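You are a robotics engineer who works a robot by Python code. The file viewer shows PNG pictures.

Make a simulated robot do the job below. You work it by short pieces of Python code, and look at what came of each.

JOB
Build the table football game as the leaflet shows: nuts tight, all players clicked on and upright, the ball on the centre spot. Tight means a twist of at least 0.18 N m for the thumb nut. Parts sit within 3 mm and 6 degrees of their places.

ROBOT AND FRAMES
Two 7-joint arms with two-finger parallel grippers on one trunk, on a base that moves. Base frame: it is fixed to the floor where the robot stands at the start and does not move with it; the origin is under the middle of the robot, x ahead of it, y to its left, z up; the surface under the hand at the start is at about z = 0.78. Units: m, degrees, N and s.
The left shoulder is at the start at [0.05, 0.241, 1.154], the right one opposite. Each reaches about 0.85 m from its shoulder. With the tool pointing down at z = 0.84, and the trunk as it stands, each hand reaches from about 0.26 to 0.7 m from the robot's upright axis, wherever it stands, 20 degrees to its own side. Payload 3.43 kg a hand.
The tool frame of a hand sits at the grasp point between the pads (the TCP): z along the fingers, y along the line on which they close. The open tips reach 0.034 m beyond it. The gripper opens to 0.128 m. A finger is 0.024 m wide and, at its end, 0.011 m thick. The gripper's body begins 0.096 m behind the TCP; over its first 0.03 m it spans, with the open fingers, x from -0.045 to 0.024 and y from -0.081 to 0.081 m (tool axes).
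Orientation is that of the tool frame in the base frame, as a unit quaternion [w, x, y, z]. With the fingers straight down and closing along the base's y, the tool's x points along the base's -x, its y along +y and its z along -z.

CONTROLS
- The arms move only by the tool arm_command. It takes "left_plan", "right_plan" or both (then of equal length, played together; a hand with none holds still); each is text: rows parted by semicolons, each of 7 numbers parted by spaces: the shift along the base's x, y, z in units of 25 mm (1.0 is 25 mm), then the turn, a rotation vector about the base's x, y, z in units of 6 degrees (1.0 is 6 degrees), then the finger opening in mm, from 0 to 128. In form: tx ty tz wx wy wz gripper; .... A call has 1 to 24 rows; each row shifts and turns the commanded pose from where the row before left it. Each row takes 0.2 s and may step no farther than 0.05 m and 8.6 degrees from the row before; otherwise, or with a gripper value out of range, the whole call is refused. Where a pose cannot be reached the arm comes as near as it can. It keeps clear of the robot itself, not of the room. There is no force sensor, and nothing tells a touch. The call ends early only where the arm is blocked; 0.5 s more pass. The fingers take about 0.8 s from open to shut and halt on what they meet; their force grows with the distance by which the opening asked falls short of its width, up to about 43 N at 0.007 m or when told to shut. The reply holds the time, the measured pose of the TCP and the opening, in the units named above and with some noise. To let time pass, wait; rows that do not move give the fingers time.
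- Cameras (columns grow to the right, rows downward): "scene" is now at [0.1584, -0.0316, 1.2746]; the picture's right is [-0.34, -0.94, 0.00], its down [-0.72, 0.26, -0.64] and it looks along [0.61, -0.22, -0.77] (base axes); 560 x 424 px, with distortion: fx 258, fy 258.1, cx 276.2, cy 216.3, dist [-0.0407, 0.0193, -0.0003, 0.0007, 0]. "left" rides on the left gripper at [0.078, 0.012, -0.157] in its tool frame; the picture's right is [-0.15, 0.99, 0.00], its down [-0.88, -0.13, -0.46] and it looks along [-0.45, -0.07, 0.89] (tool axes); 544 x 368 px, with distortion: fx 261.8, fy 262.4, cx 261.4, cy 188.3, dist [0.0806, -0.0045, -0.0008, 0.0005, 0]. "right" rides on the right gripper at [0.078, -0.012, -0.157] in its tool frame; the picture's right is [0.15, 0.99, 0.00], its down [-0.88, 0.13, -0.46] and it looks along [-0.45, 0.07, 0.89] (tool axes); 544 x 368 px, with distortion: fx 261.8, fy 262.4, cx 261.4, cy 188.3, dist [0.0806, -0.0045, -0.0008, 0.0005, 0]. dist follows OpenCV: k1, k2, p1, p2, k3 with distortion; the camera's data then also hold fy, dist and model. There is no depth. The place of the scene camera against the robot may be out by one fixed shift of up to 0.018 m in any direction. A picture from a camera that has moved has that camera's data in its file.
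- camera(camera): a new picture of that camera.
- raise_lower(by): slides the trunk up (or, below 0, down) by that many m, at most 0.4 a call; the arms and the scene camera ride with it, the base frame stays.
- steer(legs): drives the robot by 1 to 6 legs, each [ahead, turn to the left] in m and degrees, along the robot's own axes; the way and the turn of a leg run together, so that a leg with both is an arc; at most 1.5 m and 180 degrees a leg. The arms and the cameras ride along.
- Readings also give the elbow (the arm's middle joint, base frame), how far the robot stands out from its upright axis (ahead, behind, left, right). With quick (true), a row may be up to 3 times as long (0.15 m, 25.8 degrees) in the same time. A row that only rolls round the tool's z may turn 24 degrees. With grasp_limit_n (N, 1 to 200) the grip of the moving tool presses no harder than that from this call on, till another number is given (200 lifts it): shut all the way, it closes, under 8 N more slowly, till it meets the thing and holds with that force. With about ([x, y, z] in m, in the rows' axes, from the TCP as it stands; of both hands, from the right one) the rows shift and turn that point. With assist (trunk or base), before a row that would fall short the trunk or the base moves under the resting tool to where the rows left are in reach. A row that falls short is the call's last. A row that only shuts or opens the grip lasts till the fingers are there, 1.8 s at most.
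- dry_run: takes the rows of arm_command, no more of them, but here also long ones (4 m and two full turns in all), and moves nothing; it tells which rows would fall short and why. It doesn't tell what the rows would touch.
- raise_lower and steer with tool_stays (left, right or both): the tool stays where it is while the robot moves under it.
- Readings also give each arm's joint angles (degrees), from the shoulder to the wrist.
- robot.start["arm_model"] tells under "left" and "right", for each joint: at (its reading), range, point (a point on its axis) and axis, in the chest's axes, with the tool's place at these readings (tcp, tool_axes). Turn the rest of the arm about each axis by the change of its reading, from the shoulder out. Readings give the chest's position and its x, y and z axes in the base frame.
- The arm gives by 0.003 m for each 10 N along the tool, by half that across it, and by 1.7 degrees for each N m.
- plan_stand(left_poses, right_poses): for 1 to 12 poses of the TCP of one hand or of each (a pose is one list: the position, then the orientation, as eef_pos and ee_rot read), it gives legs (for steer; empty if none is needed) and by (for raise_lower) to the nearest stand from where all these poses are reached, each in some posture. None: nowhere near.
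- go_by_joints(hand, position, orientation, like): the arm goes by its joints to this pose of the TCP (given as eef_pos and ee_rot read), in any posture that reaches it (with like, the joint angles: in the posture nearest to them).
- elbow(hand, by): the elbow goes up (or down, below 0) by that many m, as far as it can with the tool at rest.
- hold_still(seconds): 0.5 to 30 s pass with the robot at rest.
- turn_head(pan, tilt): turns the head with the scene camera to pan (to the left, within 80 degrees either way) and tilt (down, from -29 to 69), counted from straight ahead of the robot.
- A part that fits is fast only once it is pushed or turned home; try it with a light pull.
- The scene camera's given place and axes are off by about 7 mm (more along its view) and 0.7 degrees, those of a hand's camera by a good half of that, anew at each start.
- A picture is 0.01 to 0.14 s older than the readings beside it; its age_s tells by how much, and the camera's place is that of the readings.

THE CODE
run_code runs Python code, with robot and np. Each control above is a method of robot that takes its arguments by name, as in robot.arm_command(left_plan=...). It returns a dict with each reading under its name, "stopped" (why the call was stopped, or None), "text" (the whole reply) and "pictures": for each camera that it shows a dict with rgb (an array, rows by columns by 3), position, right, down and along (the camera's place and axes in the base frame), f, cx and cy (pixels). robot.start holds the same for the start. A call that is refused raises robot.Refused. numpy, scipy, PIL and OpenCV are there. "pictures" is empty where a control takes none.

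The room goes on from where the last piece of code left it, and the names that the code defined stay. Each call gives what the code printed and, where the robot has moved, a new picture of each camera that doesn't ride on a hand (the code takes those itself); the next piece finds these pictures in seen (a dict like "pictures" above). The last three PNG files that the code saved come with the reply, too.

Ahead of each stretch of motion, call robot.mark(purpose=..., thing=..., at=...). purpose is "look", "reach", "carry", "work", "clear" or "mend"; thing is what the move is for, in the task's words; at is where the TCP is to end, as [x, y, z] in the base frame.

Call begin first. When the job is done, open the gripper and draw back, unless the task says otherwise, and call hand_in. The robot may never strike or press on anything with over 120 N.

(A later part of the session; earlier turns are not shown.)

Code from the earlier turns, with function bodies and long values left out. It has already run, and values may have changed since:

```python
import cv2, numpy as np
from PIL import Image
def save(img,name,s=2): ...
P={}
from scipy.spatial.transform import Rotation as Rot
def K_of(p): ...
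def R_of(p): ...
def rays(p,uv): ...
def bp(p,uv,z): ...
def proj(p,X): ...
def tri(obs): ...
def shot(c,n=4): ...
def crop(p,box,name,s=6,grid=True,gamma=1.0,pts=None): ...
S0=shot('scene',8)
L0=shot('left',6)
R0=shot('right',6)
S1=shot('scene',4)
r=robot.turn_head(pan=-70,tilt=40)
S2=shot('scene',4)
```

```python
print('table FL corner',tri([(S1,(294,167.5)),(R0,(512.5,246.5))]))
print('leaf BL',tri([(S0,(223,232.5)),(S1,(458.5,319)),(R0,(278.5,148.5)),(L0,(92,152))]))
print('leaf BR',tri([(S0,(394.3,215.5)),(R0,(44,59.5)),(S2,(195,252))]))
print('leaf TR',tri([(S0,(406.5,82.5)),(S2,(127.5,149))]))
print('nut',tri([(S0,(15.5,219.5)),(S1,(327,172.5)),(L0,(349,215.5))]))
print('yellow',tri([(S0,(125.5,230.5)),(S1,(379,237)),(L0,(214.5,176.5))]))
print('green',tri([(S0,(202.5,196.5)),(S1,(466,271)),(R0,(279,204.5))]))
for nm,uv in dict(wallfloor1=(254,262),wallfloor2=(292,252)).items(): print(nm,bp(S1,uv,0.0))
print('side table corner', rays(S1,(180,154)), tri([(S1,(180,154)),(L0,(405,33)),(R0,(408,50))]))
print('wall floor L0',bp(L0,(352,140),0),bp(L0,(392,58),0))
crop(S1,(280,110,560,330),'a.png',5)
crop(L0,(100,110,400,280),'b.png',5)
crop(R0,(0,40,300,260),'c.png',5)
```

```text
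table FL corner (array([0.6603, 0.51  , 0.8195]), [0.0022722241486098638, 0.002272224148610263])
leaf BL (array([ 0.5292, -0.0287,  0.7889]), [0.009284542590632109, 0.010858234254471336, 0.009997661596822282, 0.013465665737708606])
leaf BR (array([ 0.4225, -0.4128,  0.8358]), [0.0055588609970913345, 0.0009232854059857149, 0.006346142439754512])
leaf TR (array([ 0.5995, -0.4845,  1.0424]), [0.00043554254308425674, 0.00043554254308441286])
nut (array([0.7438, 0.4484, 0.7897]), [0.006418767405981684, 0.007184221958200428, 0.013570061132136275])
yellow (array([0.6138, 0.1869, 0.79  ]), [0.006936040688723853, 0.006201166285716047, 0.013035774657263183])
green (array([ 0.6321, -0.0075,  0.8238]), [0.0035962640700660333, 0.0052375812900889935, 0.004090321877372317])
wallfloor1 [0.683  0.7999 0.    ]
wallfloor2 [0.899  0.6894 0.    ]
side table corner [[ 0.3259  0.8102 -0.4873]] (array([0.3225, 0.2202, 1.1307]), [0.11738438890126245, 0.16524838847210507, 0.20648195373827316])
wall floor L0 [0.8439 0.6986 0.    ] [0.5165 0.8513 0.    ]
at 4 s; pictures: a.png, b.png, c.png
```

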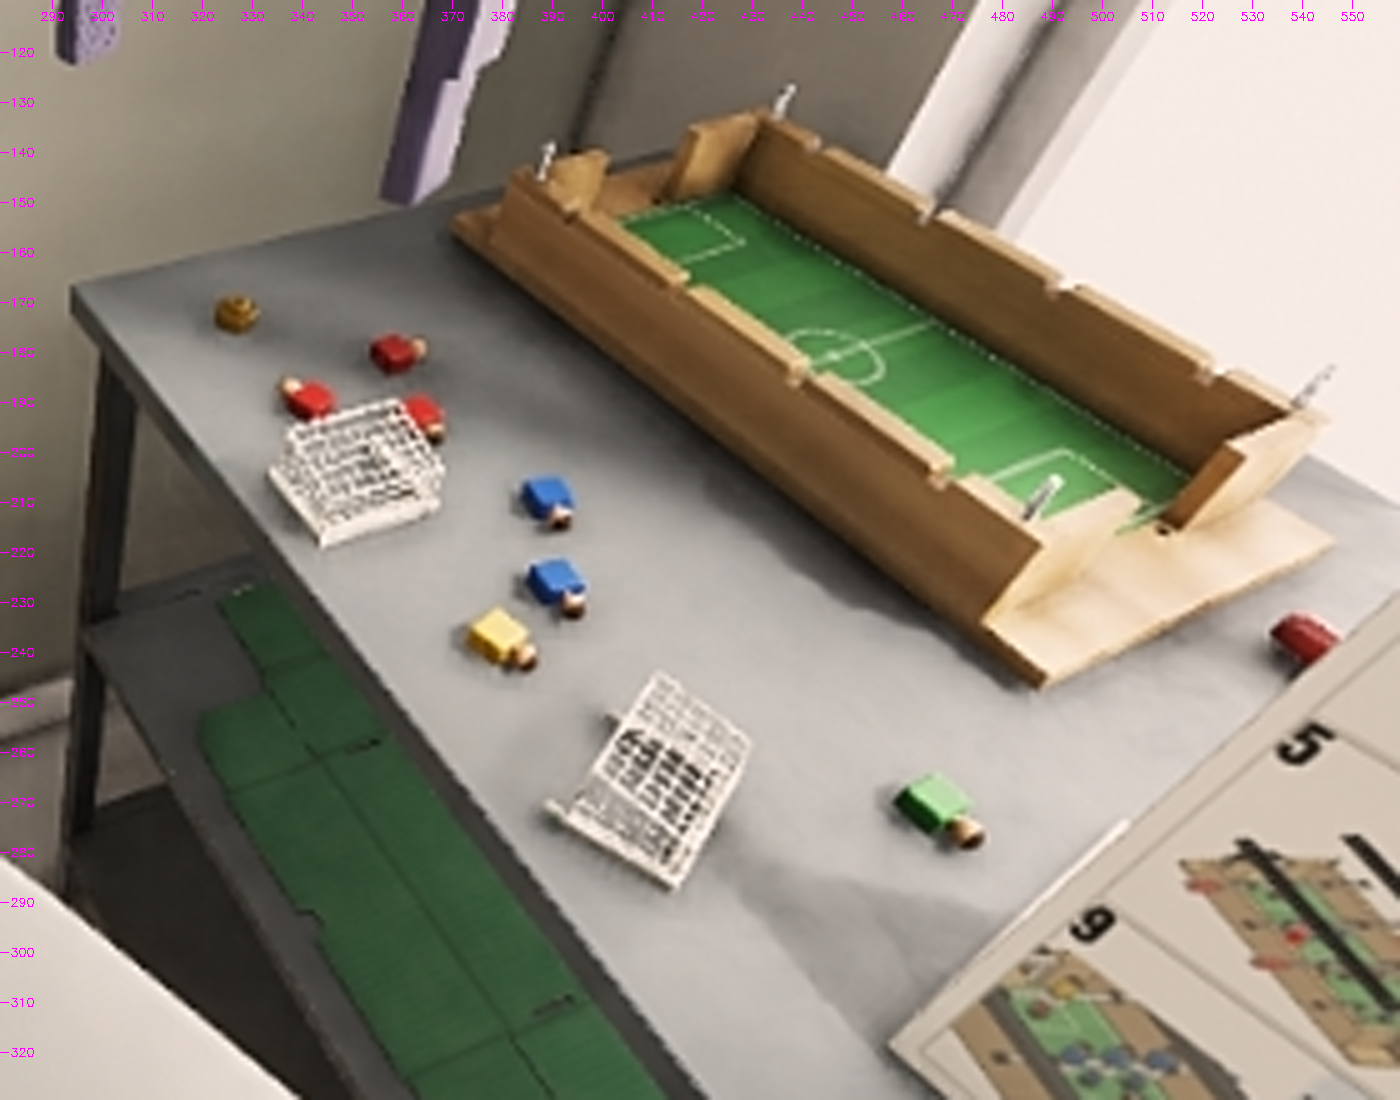

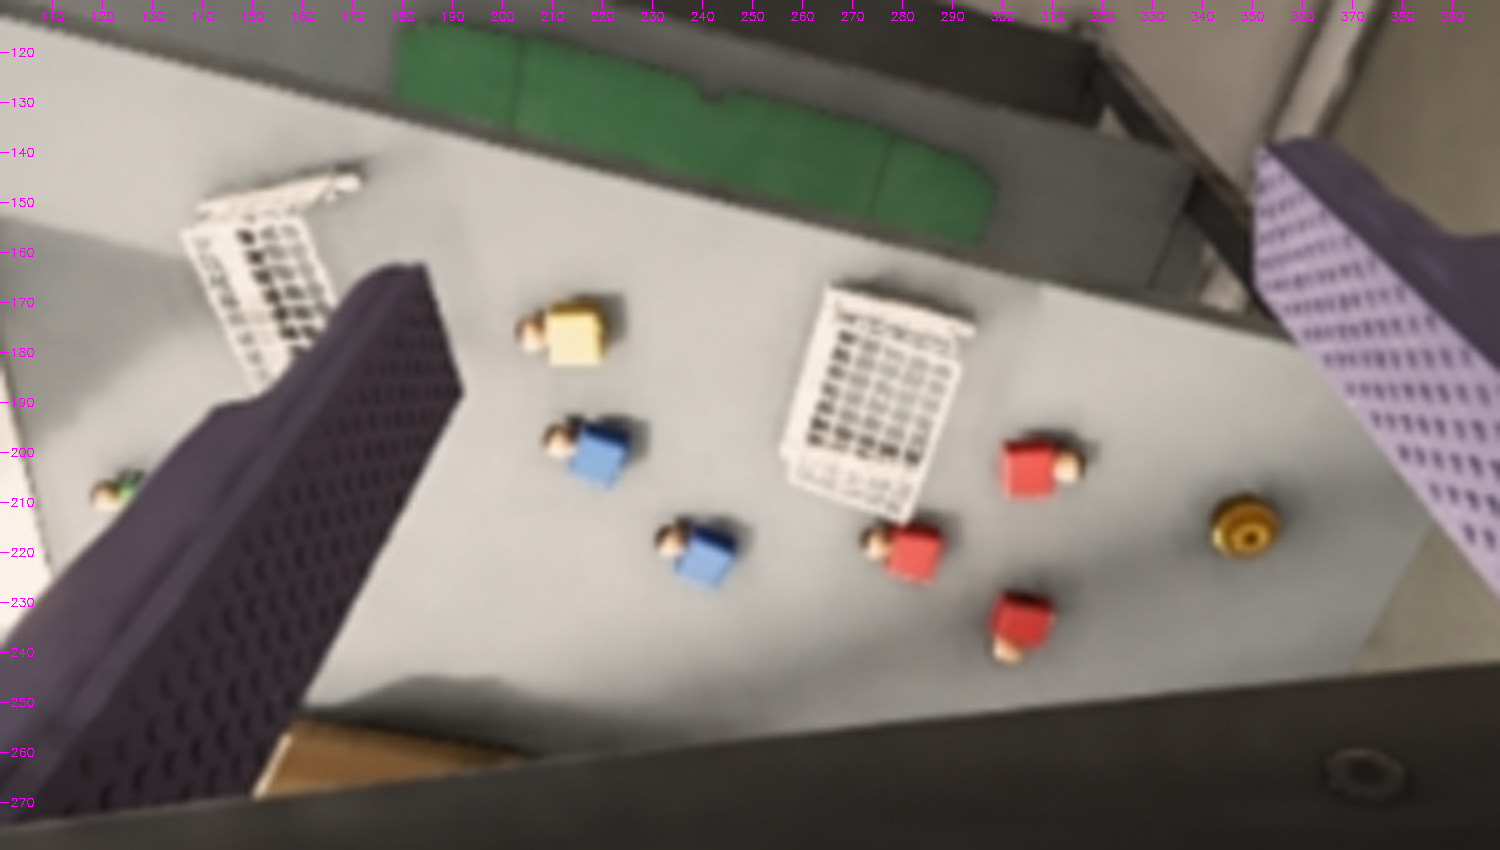

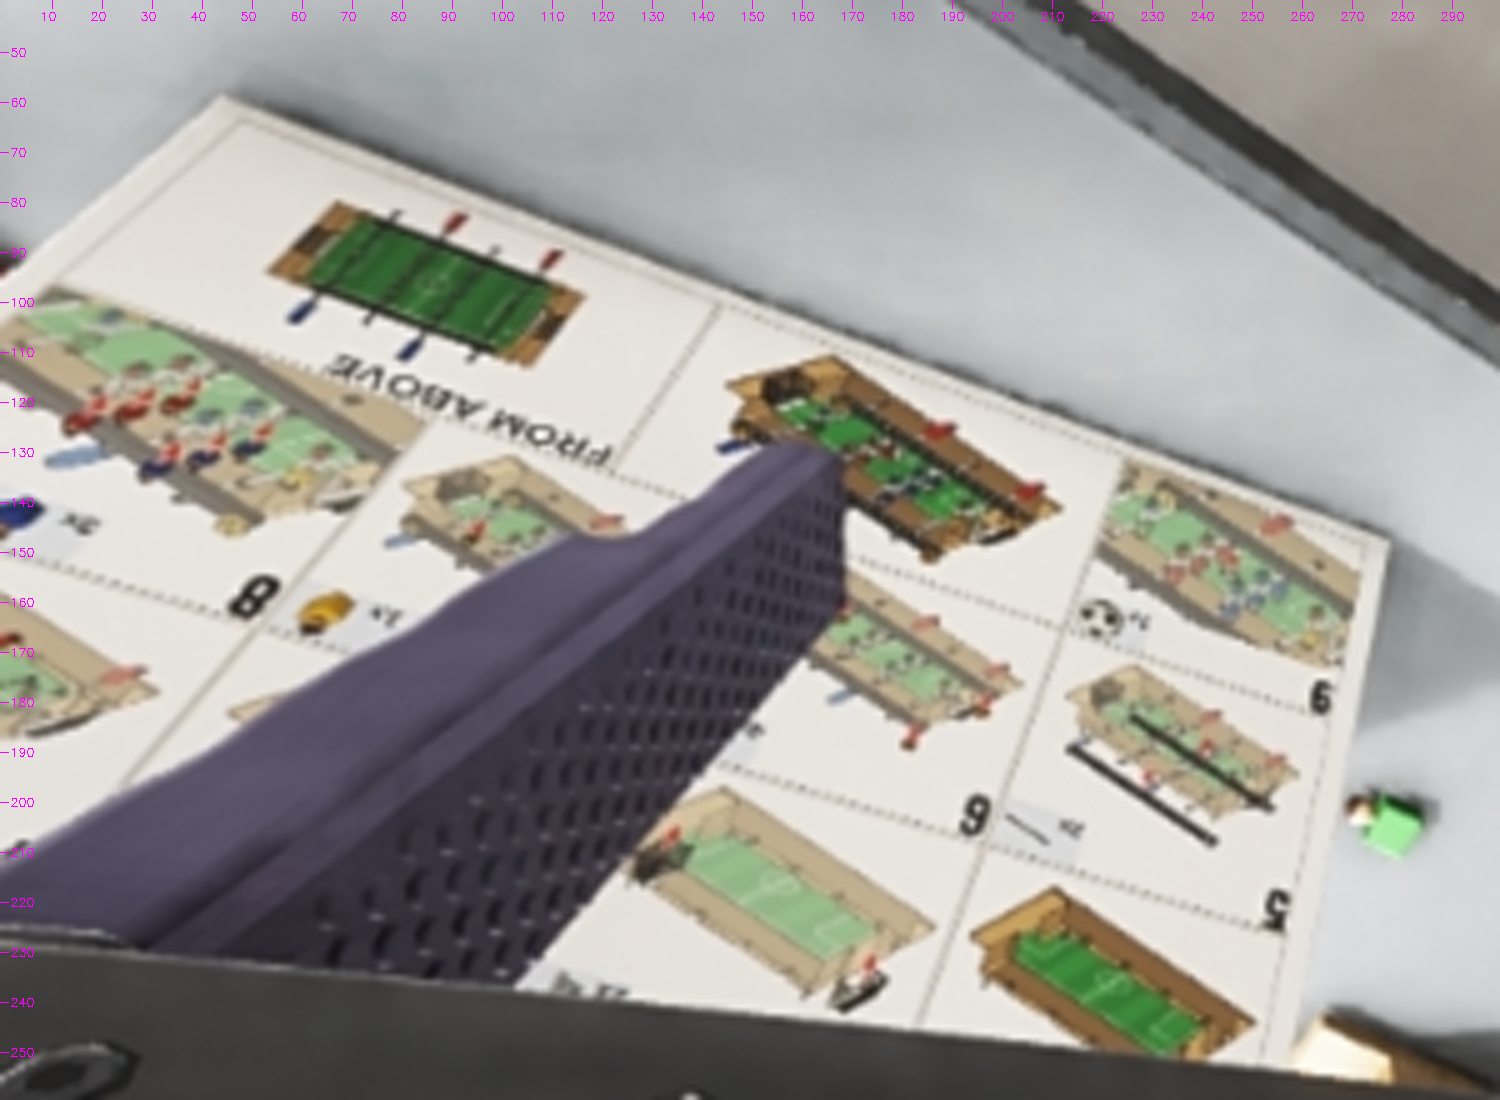

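```python
from scipy.optimize import least_squares
from scipy.spatial.transform import Slerp
ST=dict(robot.start)
def upd(r):
    global ST
    ST.update({k:v for k,v in r.items() if k not in('pictures',)}); return r
def q2R(q): return Rot.from_quat([q[1],q[2],q[3],q[0]]).as_matrix()
def R2q(R):
    q=Rot.from_matrix(R).as_quat(); return [float(q[3]),float(q[0]),float(q[1]),float(q[2])]
def pose(h,r=None):
    r=r or ST
    return np.array(r[h+'_eef_pos'],float),q2R(r[h+'_ee_rot'])
def rv(v): return Rot.from_rotvec(np.array(v,float)).as_matrix()
def Rz(a): return rv([0,0,np.radians(a)])
def Ry(a): return rv([0,np.radians(a),0])
def Rx(a): return rv([np.radians(a),0,0])
RD=np.diag([-1.,1,-1])
def tool(yaw,tilt=0,side=0):
    # yaw: heading the hand camera looks toward; tilt>0: fingers lean toward that heading; side: lean about the heading axis
    return Rz(yaw)@Rx(side)@Ry(-tilt)@RD
def ang(Ra,Rb): return np.degrees(np.linalg.norm(Rot.from_matrix(Rb@Ra.T).as_rotvec()))
AM=robot.start['arm_model']
def fk(h,q,full=False):
    m=AM[h];R=np.eye(3);t=np.zeros(3);pts=[];axs=[]
    for i in range(7):
        a=np.array(m['axis'][i]);a=a/np.linalg.norm(a);p=np.array(m['point'][i])
        pts.append(R@p+t);axs.append(R@a)
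        th=np.radians(q[i]-m['at'][i]);Kx=np.array([[0,-a[2],a[1]],[a[2],0,-a[0]],[-a[1],a[0],0]])
        Ri=np.eye(3)+np.sin(th)*Kx+(1-np.cos(th))*Kx@Kx
        t=R@(p-Ri@p)+t;R=R@Ri
    P=R@np.array(m['tcp'])+t;Rt=R@np.array(m['tool_axes']).T
    return (P,Rt,np.array(pts),np.array(axs)) if full else (P,Rt)
for h in('left','right'):
    P_,R_,pts,axs=fk(h,ST[h+'_joint angles'],True)
    print(h,P_+ST['chest position'],np.linalg.norm(pts[3]-pts[1]),np.linalg.norm(pts[5]-pts[3]),np.linalg.norm(P_-pts[5]))
    P_,R_,pts,axs=fk(h,[0,0,0,0,0,0,0],True); print(pts,axs,P_,R_)
GR={'left':128.,'right':128.}
def sample(p0,R0,g0,wps,v=0.044,w=8.0):
    # wps: list of dict(p,R,g,v,n); returns the poses of the rows
    out=[];pc,Rc,gc=p0,R0,g0
    for k in wps:
        p=np.array(k.get('p',pc),float);R=k.get('R',Rc);g=k.get('g',gc)
        d=np.linalg.norm(p-pc);a=ang(Rc,R)
        n=k.get('n') or max(1,int(np.ceil(max(d/k.get('v',v),a/k.get('w',w))-1e-6)))
        r=Rot.from_matrix(R@Rc.T).as_rotvec()
        for i in range(1,n+1):
            s=i/n; out.append((pc+(p-pc)*s,rv(r*s)@Rc,g if k.get('gnow') else gc+(g-gc)*s))
        pc,Rc,gc=p,R,g
    return out
def rows_of(p0,R0,poses):
    rows=[];pc,Rc=p0,R0
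    for p,R,g in poses:
        t=(p-pc)/0.025;w=np.degrees(Rot.from_matrix(R@Rc.T).as_rotvec())/6
        rows.append(' '.join('%.4f'%x for x in [*t,*w])+' %.1f'%g);pc,Rc=p,R
    return rows
def dry(h,wps):
    p0,R0=pose(h);ps=[];pc,Rc,g=p0,R0,GR[h]
    for k in wps:
        pc=np.array(k.get('p',pc),float);Rc=k.get('R',Rc);g=k.get('g',g);ps.append((pc,Rc,g))
    r=robot.dry_run(**{h+'_plan':'; '.join(rows_of(p0,R0,ps))});print(r['text']);return r
def status(h):
    p,R=pose(h);return '%s p %s grip %.1f q %s elbow %s chest %.3f'%(h,p,ST[h+'_grip_width']*1e3,ST[h+'_joint angles'],ST[h+'_elbow'],ST['chest position'][2])
CMD={}
def go(left=None,right=None,rel=False,verbose=True,**kw):
    plans={};ends={}
    for h,w in(('left',left),('right',right)):
        if w is None: continue
        p0,R0=CMD[h] if (rel and h in CMD) else pose(h)
        ps=sample(p0,R0,GR[h],w);plans[h]=rows_of(p0,R0,ps);ends[h]=ps[-1]
    n=max(len(v) for v in plans.values())
    for h in plans: plans[h]+=['0 0 0 0 0 0 %.1f'%ends[h][2]]*(n-len(plans[h]))
    nc=int(np.ceil(n/24));per=int(np.ceil(n/nc))
    for i in range(0,n,per):
        r=upd(robot.arm_command(**{h+'_plan':'; '.join(v[i:i+per]) for h,v in plans.items()},**kw))
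        for h in plans: GR[h]=float(plans[h][min(i+per,n)-1].split()[-1])
        if r['stopped']: print('STOPPED',r['stopped']);break
    for h in plans:
        CMD[h]=(ends[h][0],ends[h][1]);p,R=pose(h)
        if verbose: print(status(h),'| err mm',(p-ends[h][0])*1e3,'deg %.2f'%ang(R,ends[h][1]),'rows',n,'t',ST['t'])
    return r
# leaflet rectangle
obs=[(S0,[(223,232.5),(394.3,215.8),(406.5,82.5),(203.3,92.5)])]
def leaf(x):
    o=np.array([x[0],x[1],0.783]);a=np.array([np.sin(x[2]),-np.cos(x[2]),0]);n=np.array([np.cos(x[2]),np.sin(x[2]),0])
    b=n*np.sin(x[3])+np.array([0,0,np.cos(x[3])]);return np.array([o,o+a*x[4],o+a*x[4]+b*x[5],o+b*x[5]])
s=least_squares(lambda x:(proj(S0,leaf(x))-obs[0][1]).ravel(),[.54,-.03,-.2,.5,.42,.3]);LEAF=leaf(s.x);print(s.x,np.degrees(s.x[2:4]),s.fun,LEAF)
print('cabinet',tri([(L0,(313,4)),(R0,(408,50))]),bp(L0,(405,33),0),bp(R0,(468,100),0))
```

```text
left [0.4819 0.3062 1.101 ] 0.31066042571986485 0.3006920022036554 0.23600002118911836
[[ 0.05    0.1767  0.    ]
 [ 0.05    0.2411  0.    ]
 [ 0.05    0.2412 -0.093 ]
 [ 0.07    0.2412 -0.31  ]
 [ 0.05    0.2412 -0.406 ]
 [ 0.05    0.2412 -0.61  ]
 [ 0.0501  0.2412 -0.665 ]] [[ 0.     -1.      0.    ]
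 [ 1.      0.      0.0001]
 [-0.0001  0.0001  1.    ]
 [-0.0001 -1.      0.    ]
 [-0.      0.      1.    ]
 [-0.     -1.      0.    ]
 [-0.0001  0.      1.    ]] [ 0.0501  0.2412 -0.846 ] [[-1.     -0.0001  0.0001]
 [-0.0001  1.     -0.    ]
 [-0.0001 -0.     -1.    ]]
right [ 0.4341 -0.0784  1.1436] 0.31059354345316104 0.3006634346097821 0.23599999999999988
[[ 0.05   -0.1768  0.    ]
 [ 0.05   -0.2412  0.    ]
 [ 0.05   -0.2412 -0.093 ]
 [ 0.0701 -0.2412 -0.3099]
 [ 0.05   -0.2411 -0.406 ]
 [ 0.05   -0.2412 -0.6099]
 [ 0.05   -0.2412 -0.6649]] [[ 0.     -1.      0.    ]
 [-1.      0.      0.0001]
 [-0.0001 -0.     -1.    ]
 [ 0.     -1.      0.0001]
 [-0.0001 -0.0001 -1.    ]
 [-0.     -1.      0.0001]
 [-0.     -0.0002 -1.    ]] [ 0.05   -0.2412 -0.8459] [[-1.      0.     -0.    ]
 [ 0.      1.     -0.0002]
 [ 0.     -0.0002 -1.    ]]
[ 0.5428 -0.0345 -0.2218  0.5329  0.4259  0.3026] [-12.7101  30.5309] [-0.1833 -0.0248 -0.0436  0.0486  0.0304 -0.2429  0.1646  0.211 ] [[ 0.5428 -0.0345  0.783 ]
 [ 0.4491 -0.45    0.783 ]
 [ 0.5991 -0.4838  1.0436]
 [ 0.6928 -0.0684  1.0436]]
cabinet (array([ 0.274 ,  0.5409, -0.0281]), [0.0051757888287975815, 0.005175788828797612]) [0.4363 0.8914 0.    ] [0.4296 0.8737 0.    ]
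at 4 s; pictures: none, as the robot has not moved
```

```python
TC={}
for h,p in(('left',L0),('right',R0)):
    P_,R_=pose(h,p['r']);TC[h]=(R_.T@(p['position']-P_),R_.T@R_of(p));print(h,TC[h])
def tcp_for_cam(h,c,R): return np.array(c)-R@TC[h][0]
la=(LEAF[1]-LEAF[0]);la/=np.linalg.norm(la);lb=(LEAF[3]-LEAF[0]);lb/=np.linalg.norm(lb);ln=np.cross(la,lb);print(ln)
Rl=tool(-13,45)
pA=tcp_for_cam('right',LEAF[0]+la*0.213+lb*0.22+ln*0.25,Rl);pB=tcp_for_cam('right',LEAF[0]+la*0.213+lb*0.115+ln*0.25,Rl)
print(pA,pB)
dry('right',[dict(p=pA,R=Rl),dict(p=pB)])
```

```text
Traceback (most recent call last):
  File "code6", line 4, in <module>
    P_,R_=pose(h,p['r']);TC[h]=(R_.T@(p['position']-P_),R_.T@R_of(p));print(h,TC[h])
          ~~~~^^^^^^^^^^
  File "code5", line 13, in pose
    return np.array(r[h+'_eef_pos'],float),q2R(r[h+'_ee_rot'])
                    ~^^^^^^^^^^^^^^
KeyError: 'left_eef_pos'
at 4 s; pictures: none, as the robot has not moved
```

```python
_shot=shot
def shot(c,n=4):
    p=_shot(c,n);p['r']={k:v for k,v in ST.items() if k not in('pictures','text','arm_model')};p['cam']=c;return p
for p,c in((L0,'left'),(R0,'right')): p['r']={k:v for k,v in robot.start.items() if k not in('pictures','text','arm_model')};p['cam']=c
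TC={}
for h,p in(('left',L0),('right',R0)):
    P_,R_=pose(h,p['r']);TC[h]=(R_.T@(p['position']-P_),R_.T@R_of(p));print(h,TC[h])
def tcp_for_cam(h,c,R): return np.array(c)-R@TC[h][0]
la=(LEAF[1]-LEAF[0]);la/=np.linalg.norm(la);lb=(LEAF[3]-LEAF[0]);lb/=np.linalg.norm(lb);ln=np.cross(la,lb);print(ln)
Rl=tool(-13,45)
pA=tcp_for_cam('right',LEAF[0]+la*0.213+lb*0.22+ln*0.25,Rl);pB=tcp_for_cam('right',LEAF[0]+la*0.213+lb*0.115+ln*0.25,Rl)
print(pA,pB)
r=dry('right',[dict(p=pA,R=Rl),dict(p=pB)])
```

```text
left (array([ 0.0769,  0.0112, -0.1578]), array([[-0.1467, -0.8806, -0.4505],
       [ 0.9892, -0.1289, -0.0702],
       [ 0.0038, -0.4559,  0.89  ]]))
right (array([ 0.0792, -0.009 , -0.1574]), array([[ 0.1465, -0.8806, -0.4507],
       [ 0.9892,  0.1306,  0.0665],
       [ 0.0002, -0.4555,  0.8902]]))
[-0.8402  0.1895  0.508 ]
[ 0.56   -0.2484  1.0442] [ 0.5079 -0.2367  0.9538]
every row is in reach
at 4 s; pictures: scene
```

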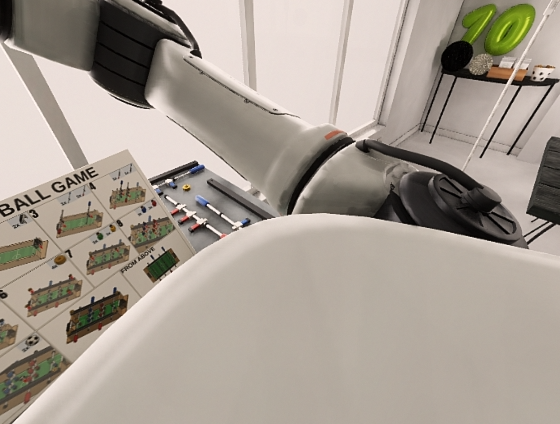

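```python
robot.mark(purpose='look',thing='leaflet',at=list(map(float,pA)))
r=go(right=[dict(p=pA,R=Rl)])
RA=shot('right',8)
P_,R_=pose('right');print(R_.T@(RA['position']-P_))
def rect(p,o,a,b,W,H,res,interp=cv2.INTER_CUBIC):
    # picture of the plane o+a*x+b*y, x right, y up
    xs=np.arange(0,W,res);ys=np.arange(H,0,-res)
    X=o[None,None]+xs[None,:,None]*a[None,None]+ys[:,None,None]*b[None,None]
    uv=proj(p,X.reshape(-1,3)).reshape(len(ys),len(xs),2).astype(np.float32)
    return cv2.remap(p['rgb'],uv[...,0],uv[...,1],interp)
save(RA['rgb'][::-1,::-1].copy(),'a.png',2.5)
Image.fromarray(rect(RA,LEAF[0]-la*0.01+lb*0.08,la,lb,0.23,0.22,0.00018)).save('b.png')
Image.fromarray(rect(RA,LEAF[0]+la*0.205+lb*0.08,la,lb,0.23,0.22,0.00018)).save('c.png')
```

```text
right p [ 0.5602 -0.2463  1.0448] grip 127.9 q [103.7, 52.0, -95.3, 117.0, -124.3, 82.0, -99.7] elbow [0.2504, -0.4714, 1.2015] chest 1.154 | err mm [0.2235 2.0954 0.5969] deg 0.36 rows 6 t 5.7
[ 0.0788 -0.0107 -0.1578]
at 6 s; pictures: scene, a.png, b.png, c.png
```

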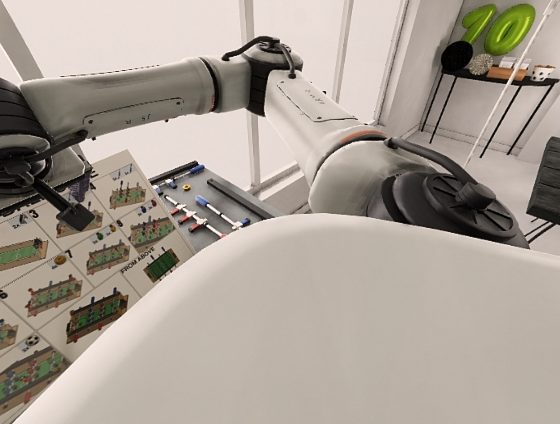

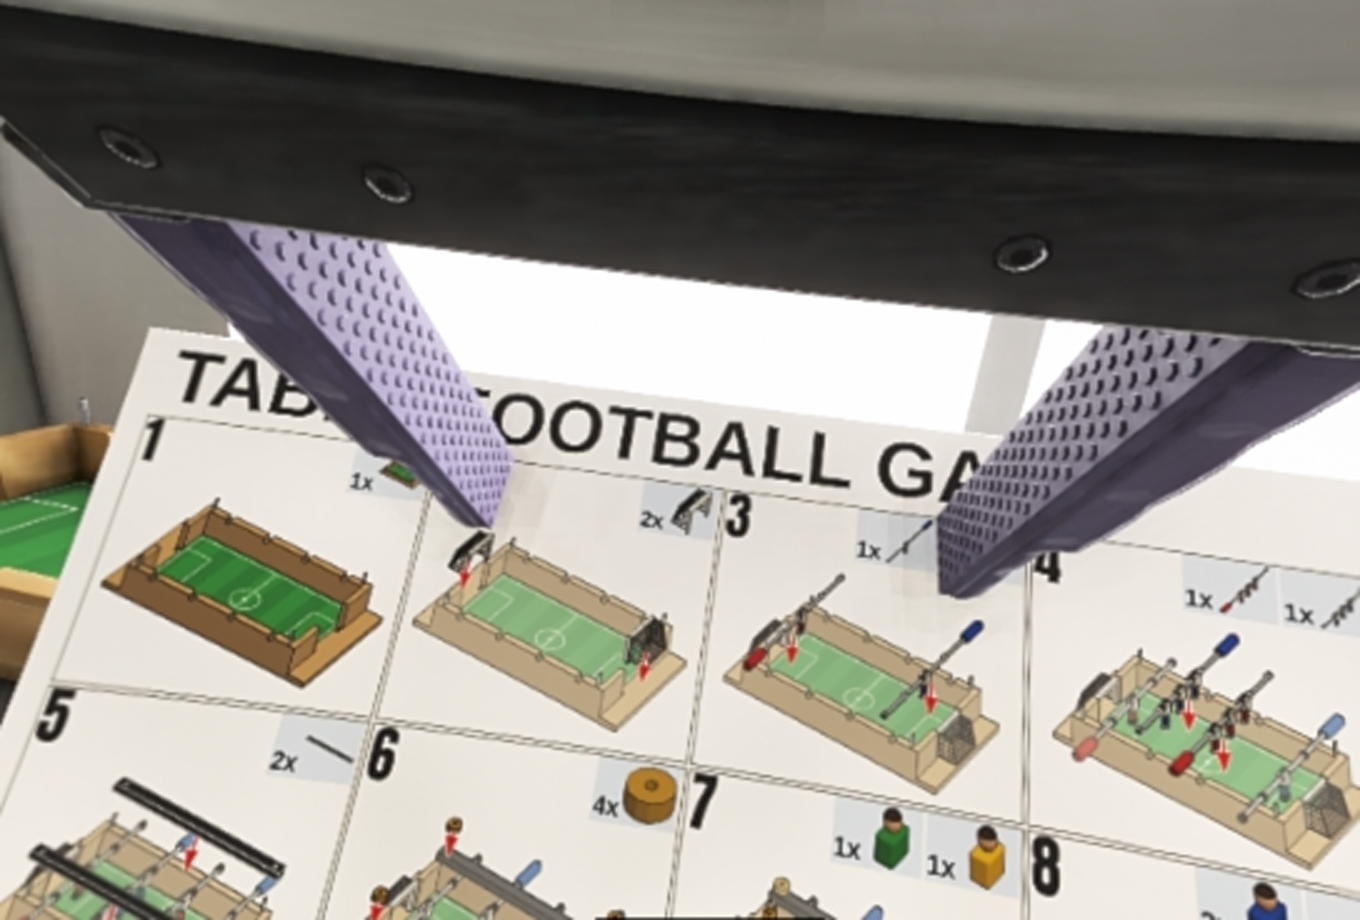

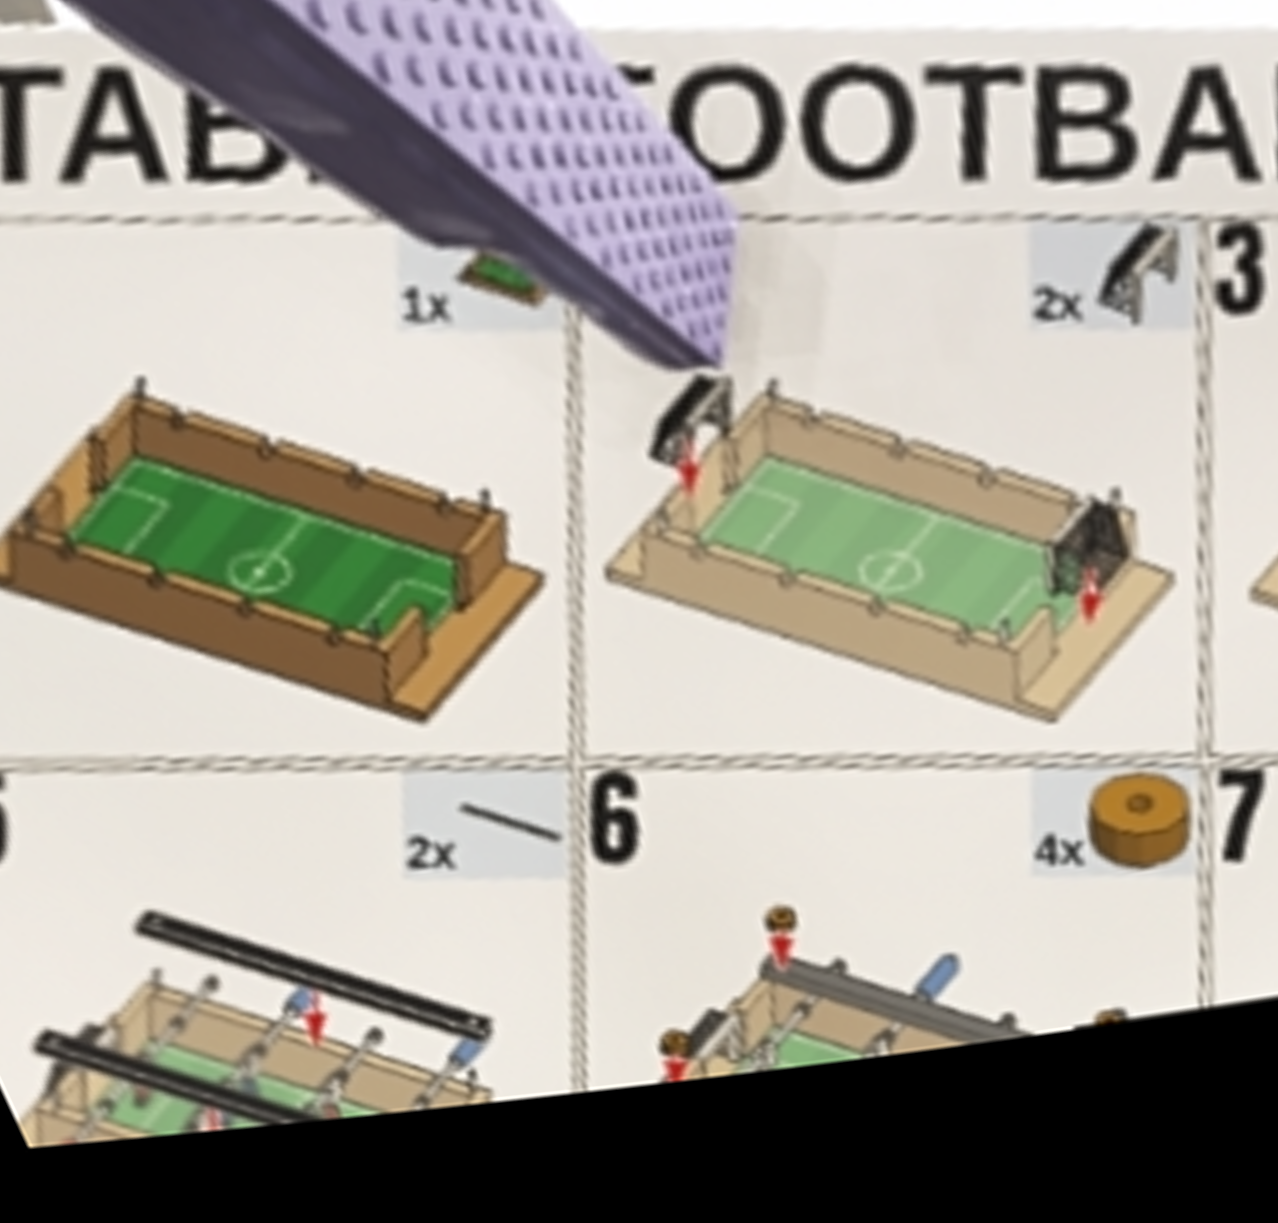

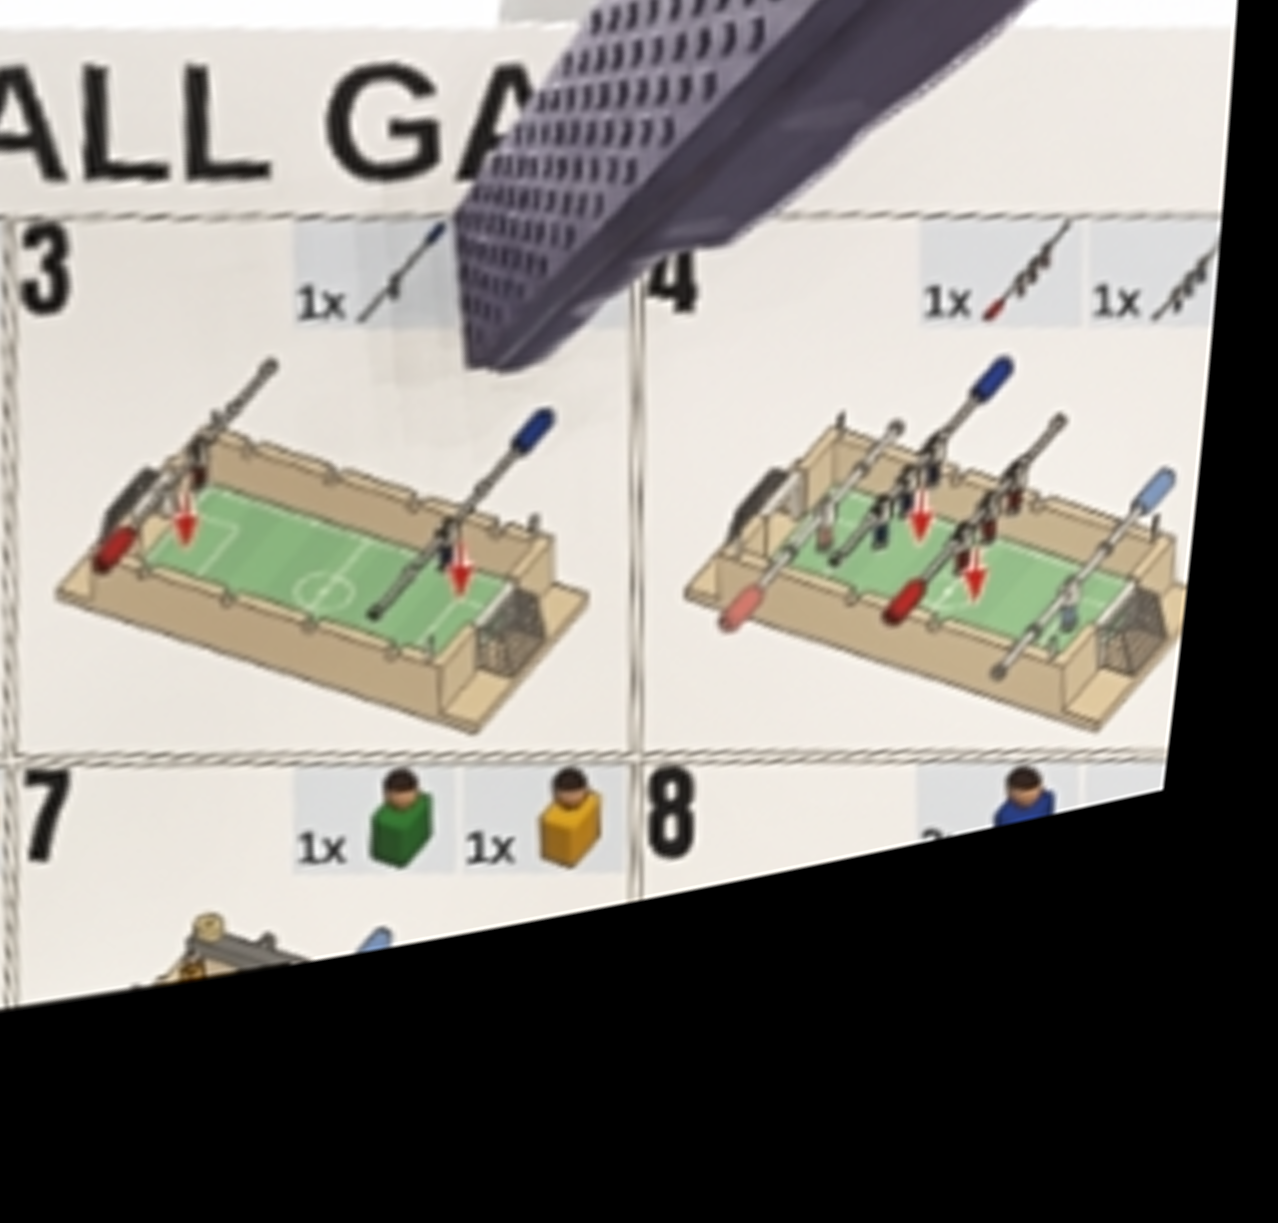

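```python
sift=cv2.SIFT_create(contrastThreshold=0.01)
def match_rect(pa,pb,o,a,b,W,H,res,maxd=60):
    A=rect(pa,o,a,b,W,H,res);B=rect(pb,o,a,b,W,H,res)
    ka,da=sift.detectAndCompute(cv2.cvtColor(A,cv2.COLOR_RGB2GRAY),None);kb,db=sift.detectAndCompute(cv2.cvtColor(B,cv2.COLOR_RGB2GRAY),None)
    m=[x for x,y in cv2.BFMatcher().knnMatch(da,db,k=2) if x.distance<0.8*y.distance]
    pa_=np.array([ka[x.queryIdx].pt for x in m]);pb_=np.array([kb[x.trainIdx].pt for x in m])
    Hh,inl=cv2.findHomography(pa_,pb_,cv2.RANSAC,2.0);inl=inl.ravel()>0
    f=lambda q:o+q[:,:1]*res*a+(H-q[:,1:]*res)*b
    return proj(pa,f(pa_[inl])),proj(pb,f(pb_[inl]))
for nm,pp in(('R0',R0),('S0',S0),('L0',L0)):
    try:
        ua,ub=match_rect(RA,pp,LEAF[0]-la*0.03-lb*0.02,la,lb,0.5,0.35,0.0006)
        X=[tri([(RA,x),(pp,y)]) for x,y in zip(ua,ub)]
        XX=np.array([x[0] for x in X]);print(nm,len(X),'res',np.mean([x[1][0] for x in X]),'off plane',np.percentile((XX-LEAF[0])@ln,[10,50,90]))
    except Exception as e: print(nm,e)
P_,R_=pose('right')
for sx in(-1,1):
  for sy in(-1,1): print((P_+R_@[sx*.012,sy*.07,.034]-LEAF[0])@ln)
```

```text
R0 56 res 0.0037143924189788472 off plane [0.0127 0.0275 0.0295]
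S0 105 res 0.006875426892893568 off plane [0.0045 0.0348 0.1013]
L0 14 res 0.07304210819965029 off plane [-0.0483 -0.0271  0.0497]
0.04240012489481393
0.04233899664016512
0.04831840461125348
0.048257276356604664
at 6 s; pictures: none, as the robot has not moved
```

```python
pB=tcp_for_cam('right',LEAF[0]+la*0.222+lb*0.125+ln*0.265,Rl)
robot.mark(purpose='look',thing='leaflet',at=list(map(float,pB)))
r=go(right=[dict(p=pB,R=Rl)])
RB=shot('right',8)
P_,R_=pose('right');print(R_.T@(RB['position']-P_))
O=LEAF[0]+ln*0.028
save(RB['rgb'][::-1,::-1].copy(),'a.png',2.5)
Image.fromarray(rect(RB,O-la*0.0+lb*0.0,la,lb,0.22,0.19,0.00016)).save('b.png')
Image.fromarray(rect(RB,O+la*0.19+lb*0.0,la,lb,0.22,0.19,0.00016)).save('c.png')
```

```text
right p [ 0.498  -0.2437  0.9687] grip 127.9 q [95.7, 56.2, -100.4, 131.3, -136.8, 84.2, -86.8] elbow [0.2403, -0.49, 1.1673] chest 1.154 | err mm [-0.315   0.014  -1.2943] deg 0.49 rows 3 t 6.7
[ 0.0786 -0.0119 -0.1574]
at 7 s; pictures: scene, a.png, b.png, c.png
```

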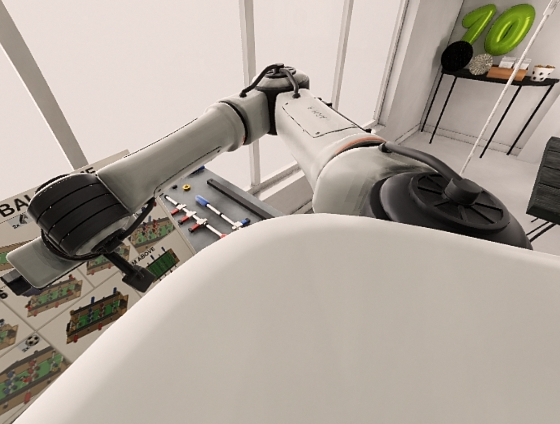

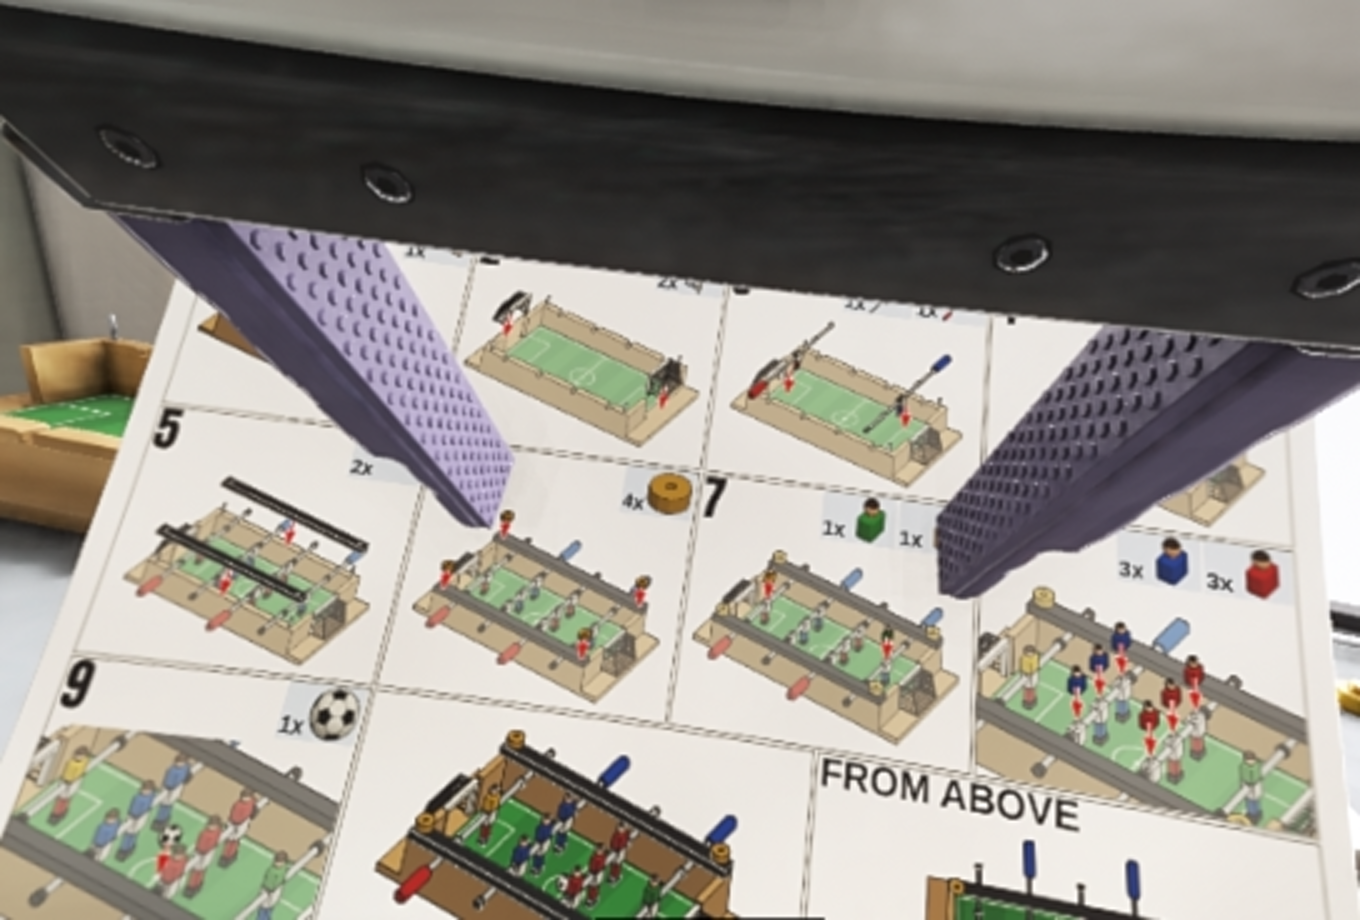

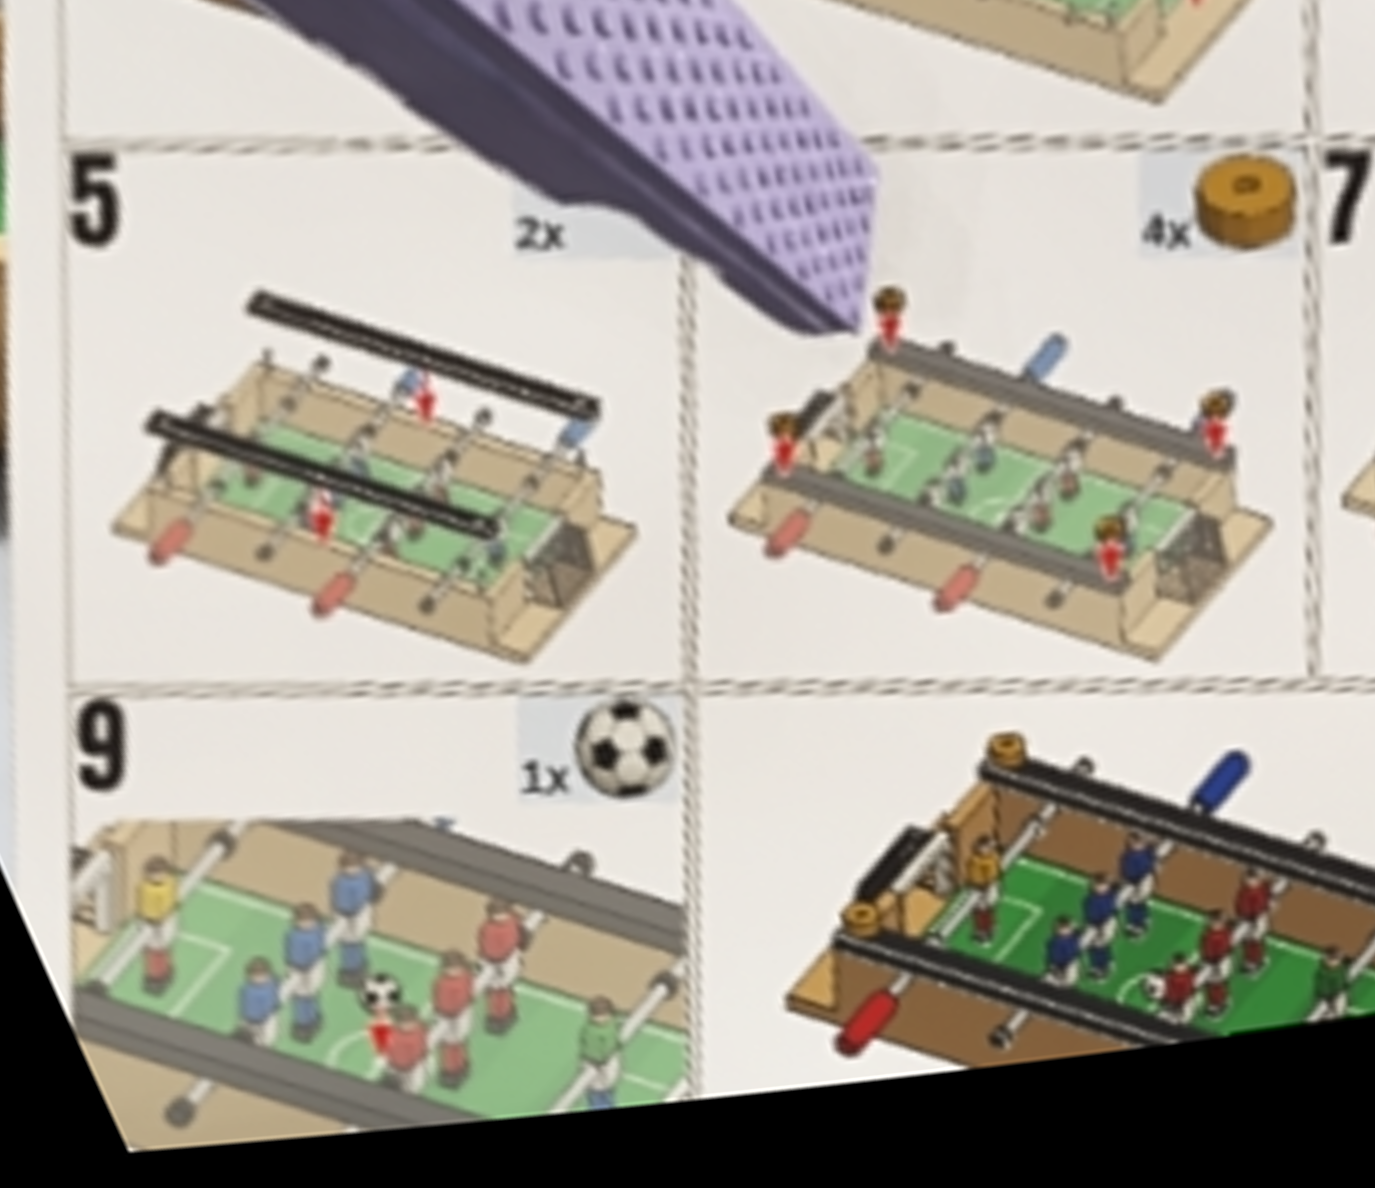

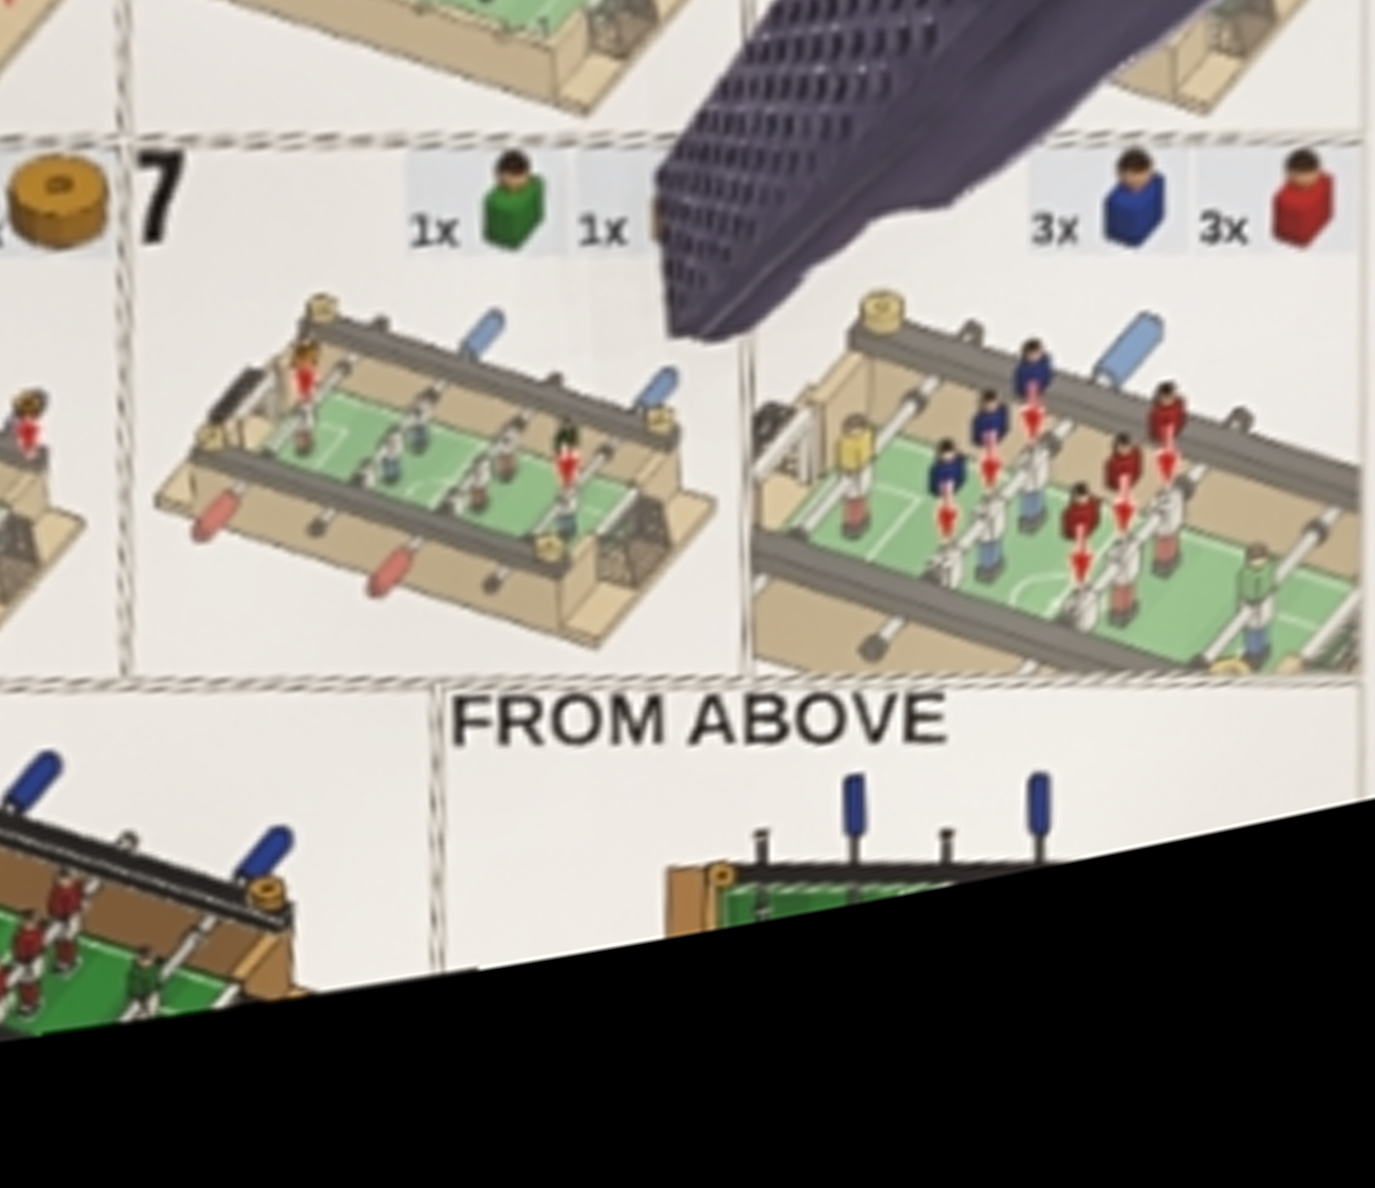

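```python
for p in (S0,S1,S2): p['cam']='scene'
# dense matching on the leaflet by patch correlation in rectified pictures
def rect_pts(o,a,b,H,res,q): return o+q[:,:1]*res*a+(H-q[:,1:]*res)*b
def gray(x): return cv2.cvtColor(x,cv2.COLOR_RGB2GRAY)
def leaf_tracks(ref,others,o,W,H,res=0.0005):
    A=gray(rect(ref,o,la,lb,W,H,res));tr={}
    c=cv2.goodFeaturesToTrack(cv2.GaussianBlur(A,(0,0),2),150,0.02,20,blockSize=11).reshape(-1,2).round().astype(int)
    for nm,p in others.items():
        B=gray(rect(p,o,la,lb,W,H,res))
        ka,da=sift.detectAndCompute(A,None);kb,db=sift.detectAndCompute(B,None)
        m=[x for x,y in cv2.BFMatcher().knnMatch(da,db,k=2) if x.distance<0.8*y.distance]
        Hh,inl=cv2.findHomography(np.array([ka[x.queryIdx].pt for x in m]),np.array([kb[x.trainIdx].pt for x in m]),cv2.RANSAC,2.5)
        Bw=cv2.warpPerspective(B,Hh,A.shape[::-1],flags=cv2.INTER_CUBIC|cv2.WARP_INVERSE_MAP)
        Ab=cv2.GaussianBlur(A,(0,0),1.5);Bb=cv2.GaussianBlur(Bw,(0,0),1.0);k=0
        for i,(x,y) in enumerate(c):
            if x<30 or y<30 or x>A.shape[1]-31 or y>A.shape[0]-31: continue
            s=cv2.matchTemplate(Bb[y-26:y+27,x-26:x+27],Ab[y-20:y+21,x-20:x+21],cv2.TM_CCOEFF_NORMED)
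            j,i2=np.unravel_index(s.argmax(),s.shape)
            if s.max()<0.9 or j in(0,12) or i2 in(0,12): continue
            dx=.5*(s[j,i2-1]-s[j,i2+1])/(s[j,i2-1]-2*s[j,i2]+s[j,i2+1]);dy=.5*(s[j-1,i2]-s[j+1,i2])/(s[j-1,i2]-2*s[j,i2]+s[j+1,i2])
            q=cv2.perspectiveTransform(np.array([[[x+i2-6+dx,y+j-6+dy]]],float),Hh)[0]
            tr.setdefault(i,{})[nm]=proj(p,rect_pts(o,la,lb,H,res,q))[0];k+=1
        print(nm,inl.sum(),k)
    for i in tr: tr[i]['ref']=proj(ref,rect_pts(o,la,lb,H,res,c[i:i+1].astype(float)))[0]
    return tr
PICS=dict(S0=S0,S1=S1,S2=S2,L0=L0,R0=R0,RA=RA,RB=RB)
tr=leaf_tracks(RB,dict(S0=S0,S1=S1,S2=S2,R0=R0,RA=RA),O-la*0.0+lb*0.0,0.41,0.25)
TRK=[]
for i,t in tr.items():
    t=dict(t);t['RB']=t.pop('ref')
    if len(t)>=3: TRK.append(t)
print(len(TRK))
crop(R0,(130,110,400,260),'a.png',5);crop(L0,(130,110,400,260),'b.png',5)
```

```text
S0 160 103
S1 102 14
S2 223 93
R0 176 71
RA 259 26
108
at 7 s; pictures: a.png, b.png
```

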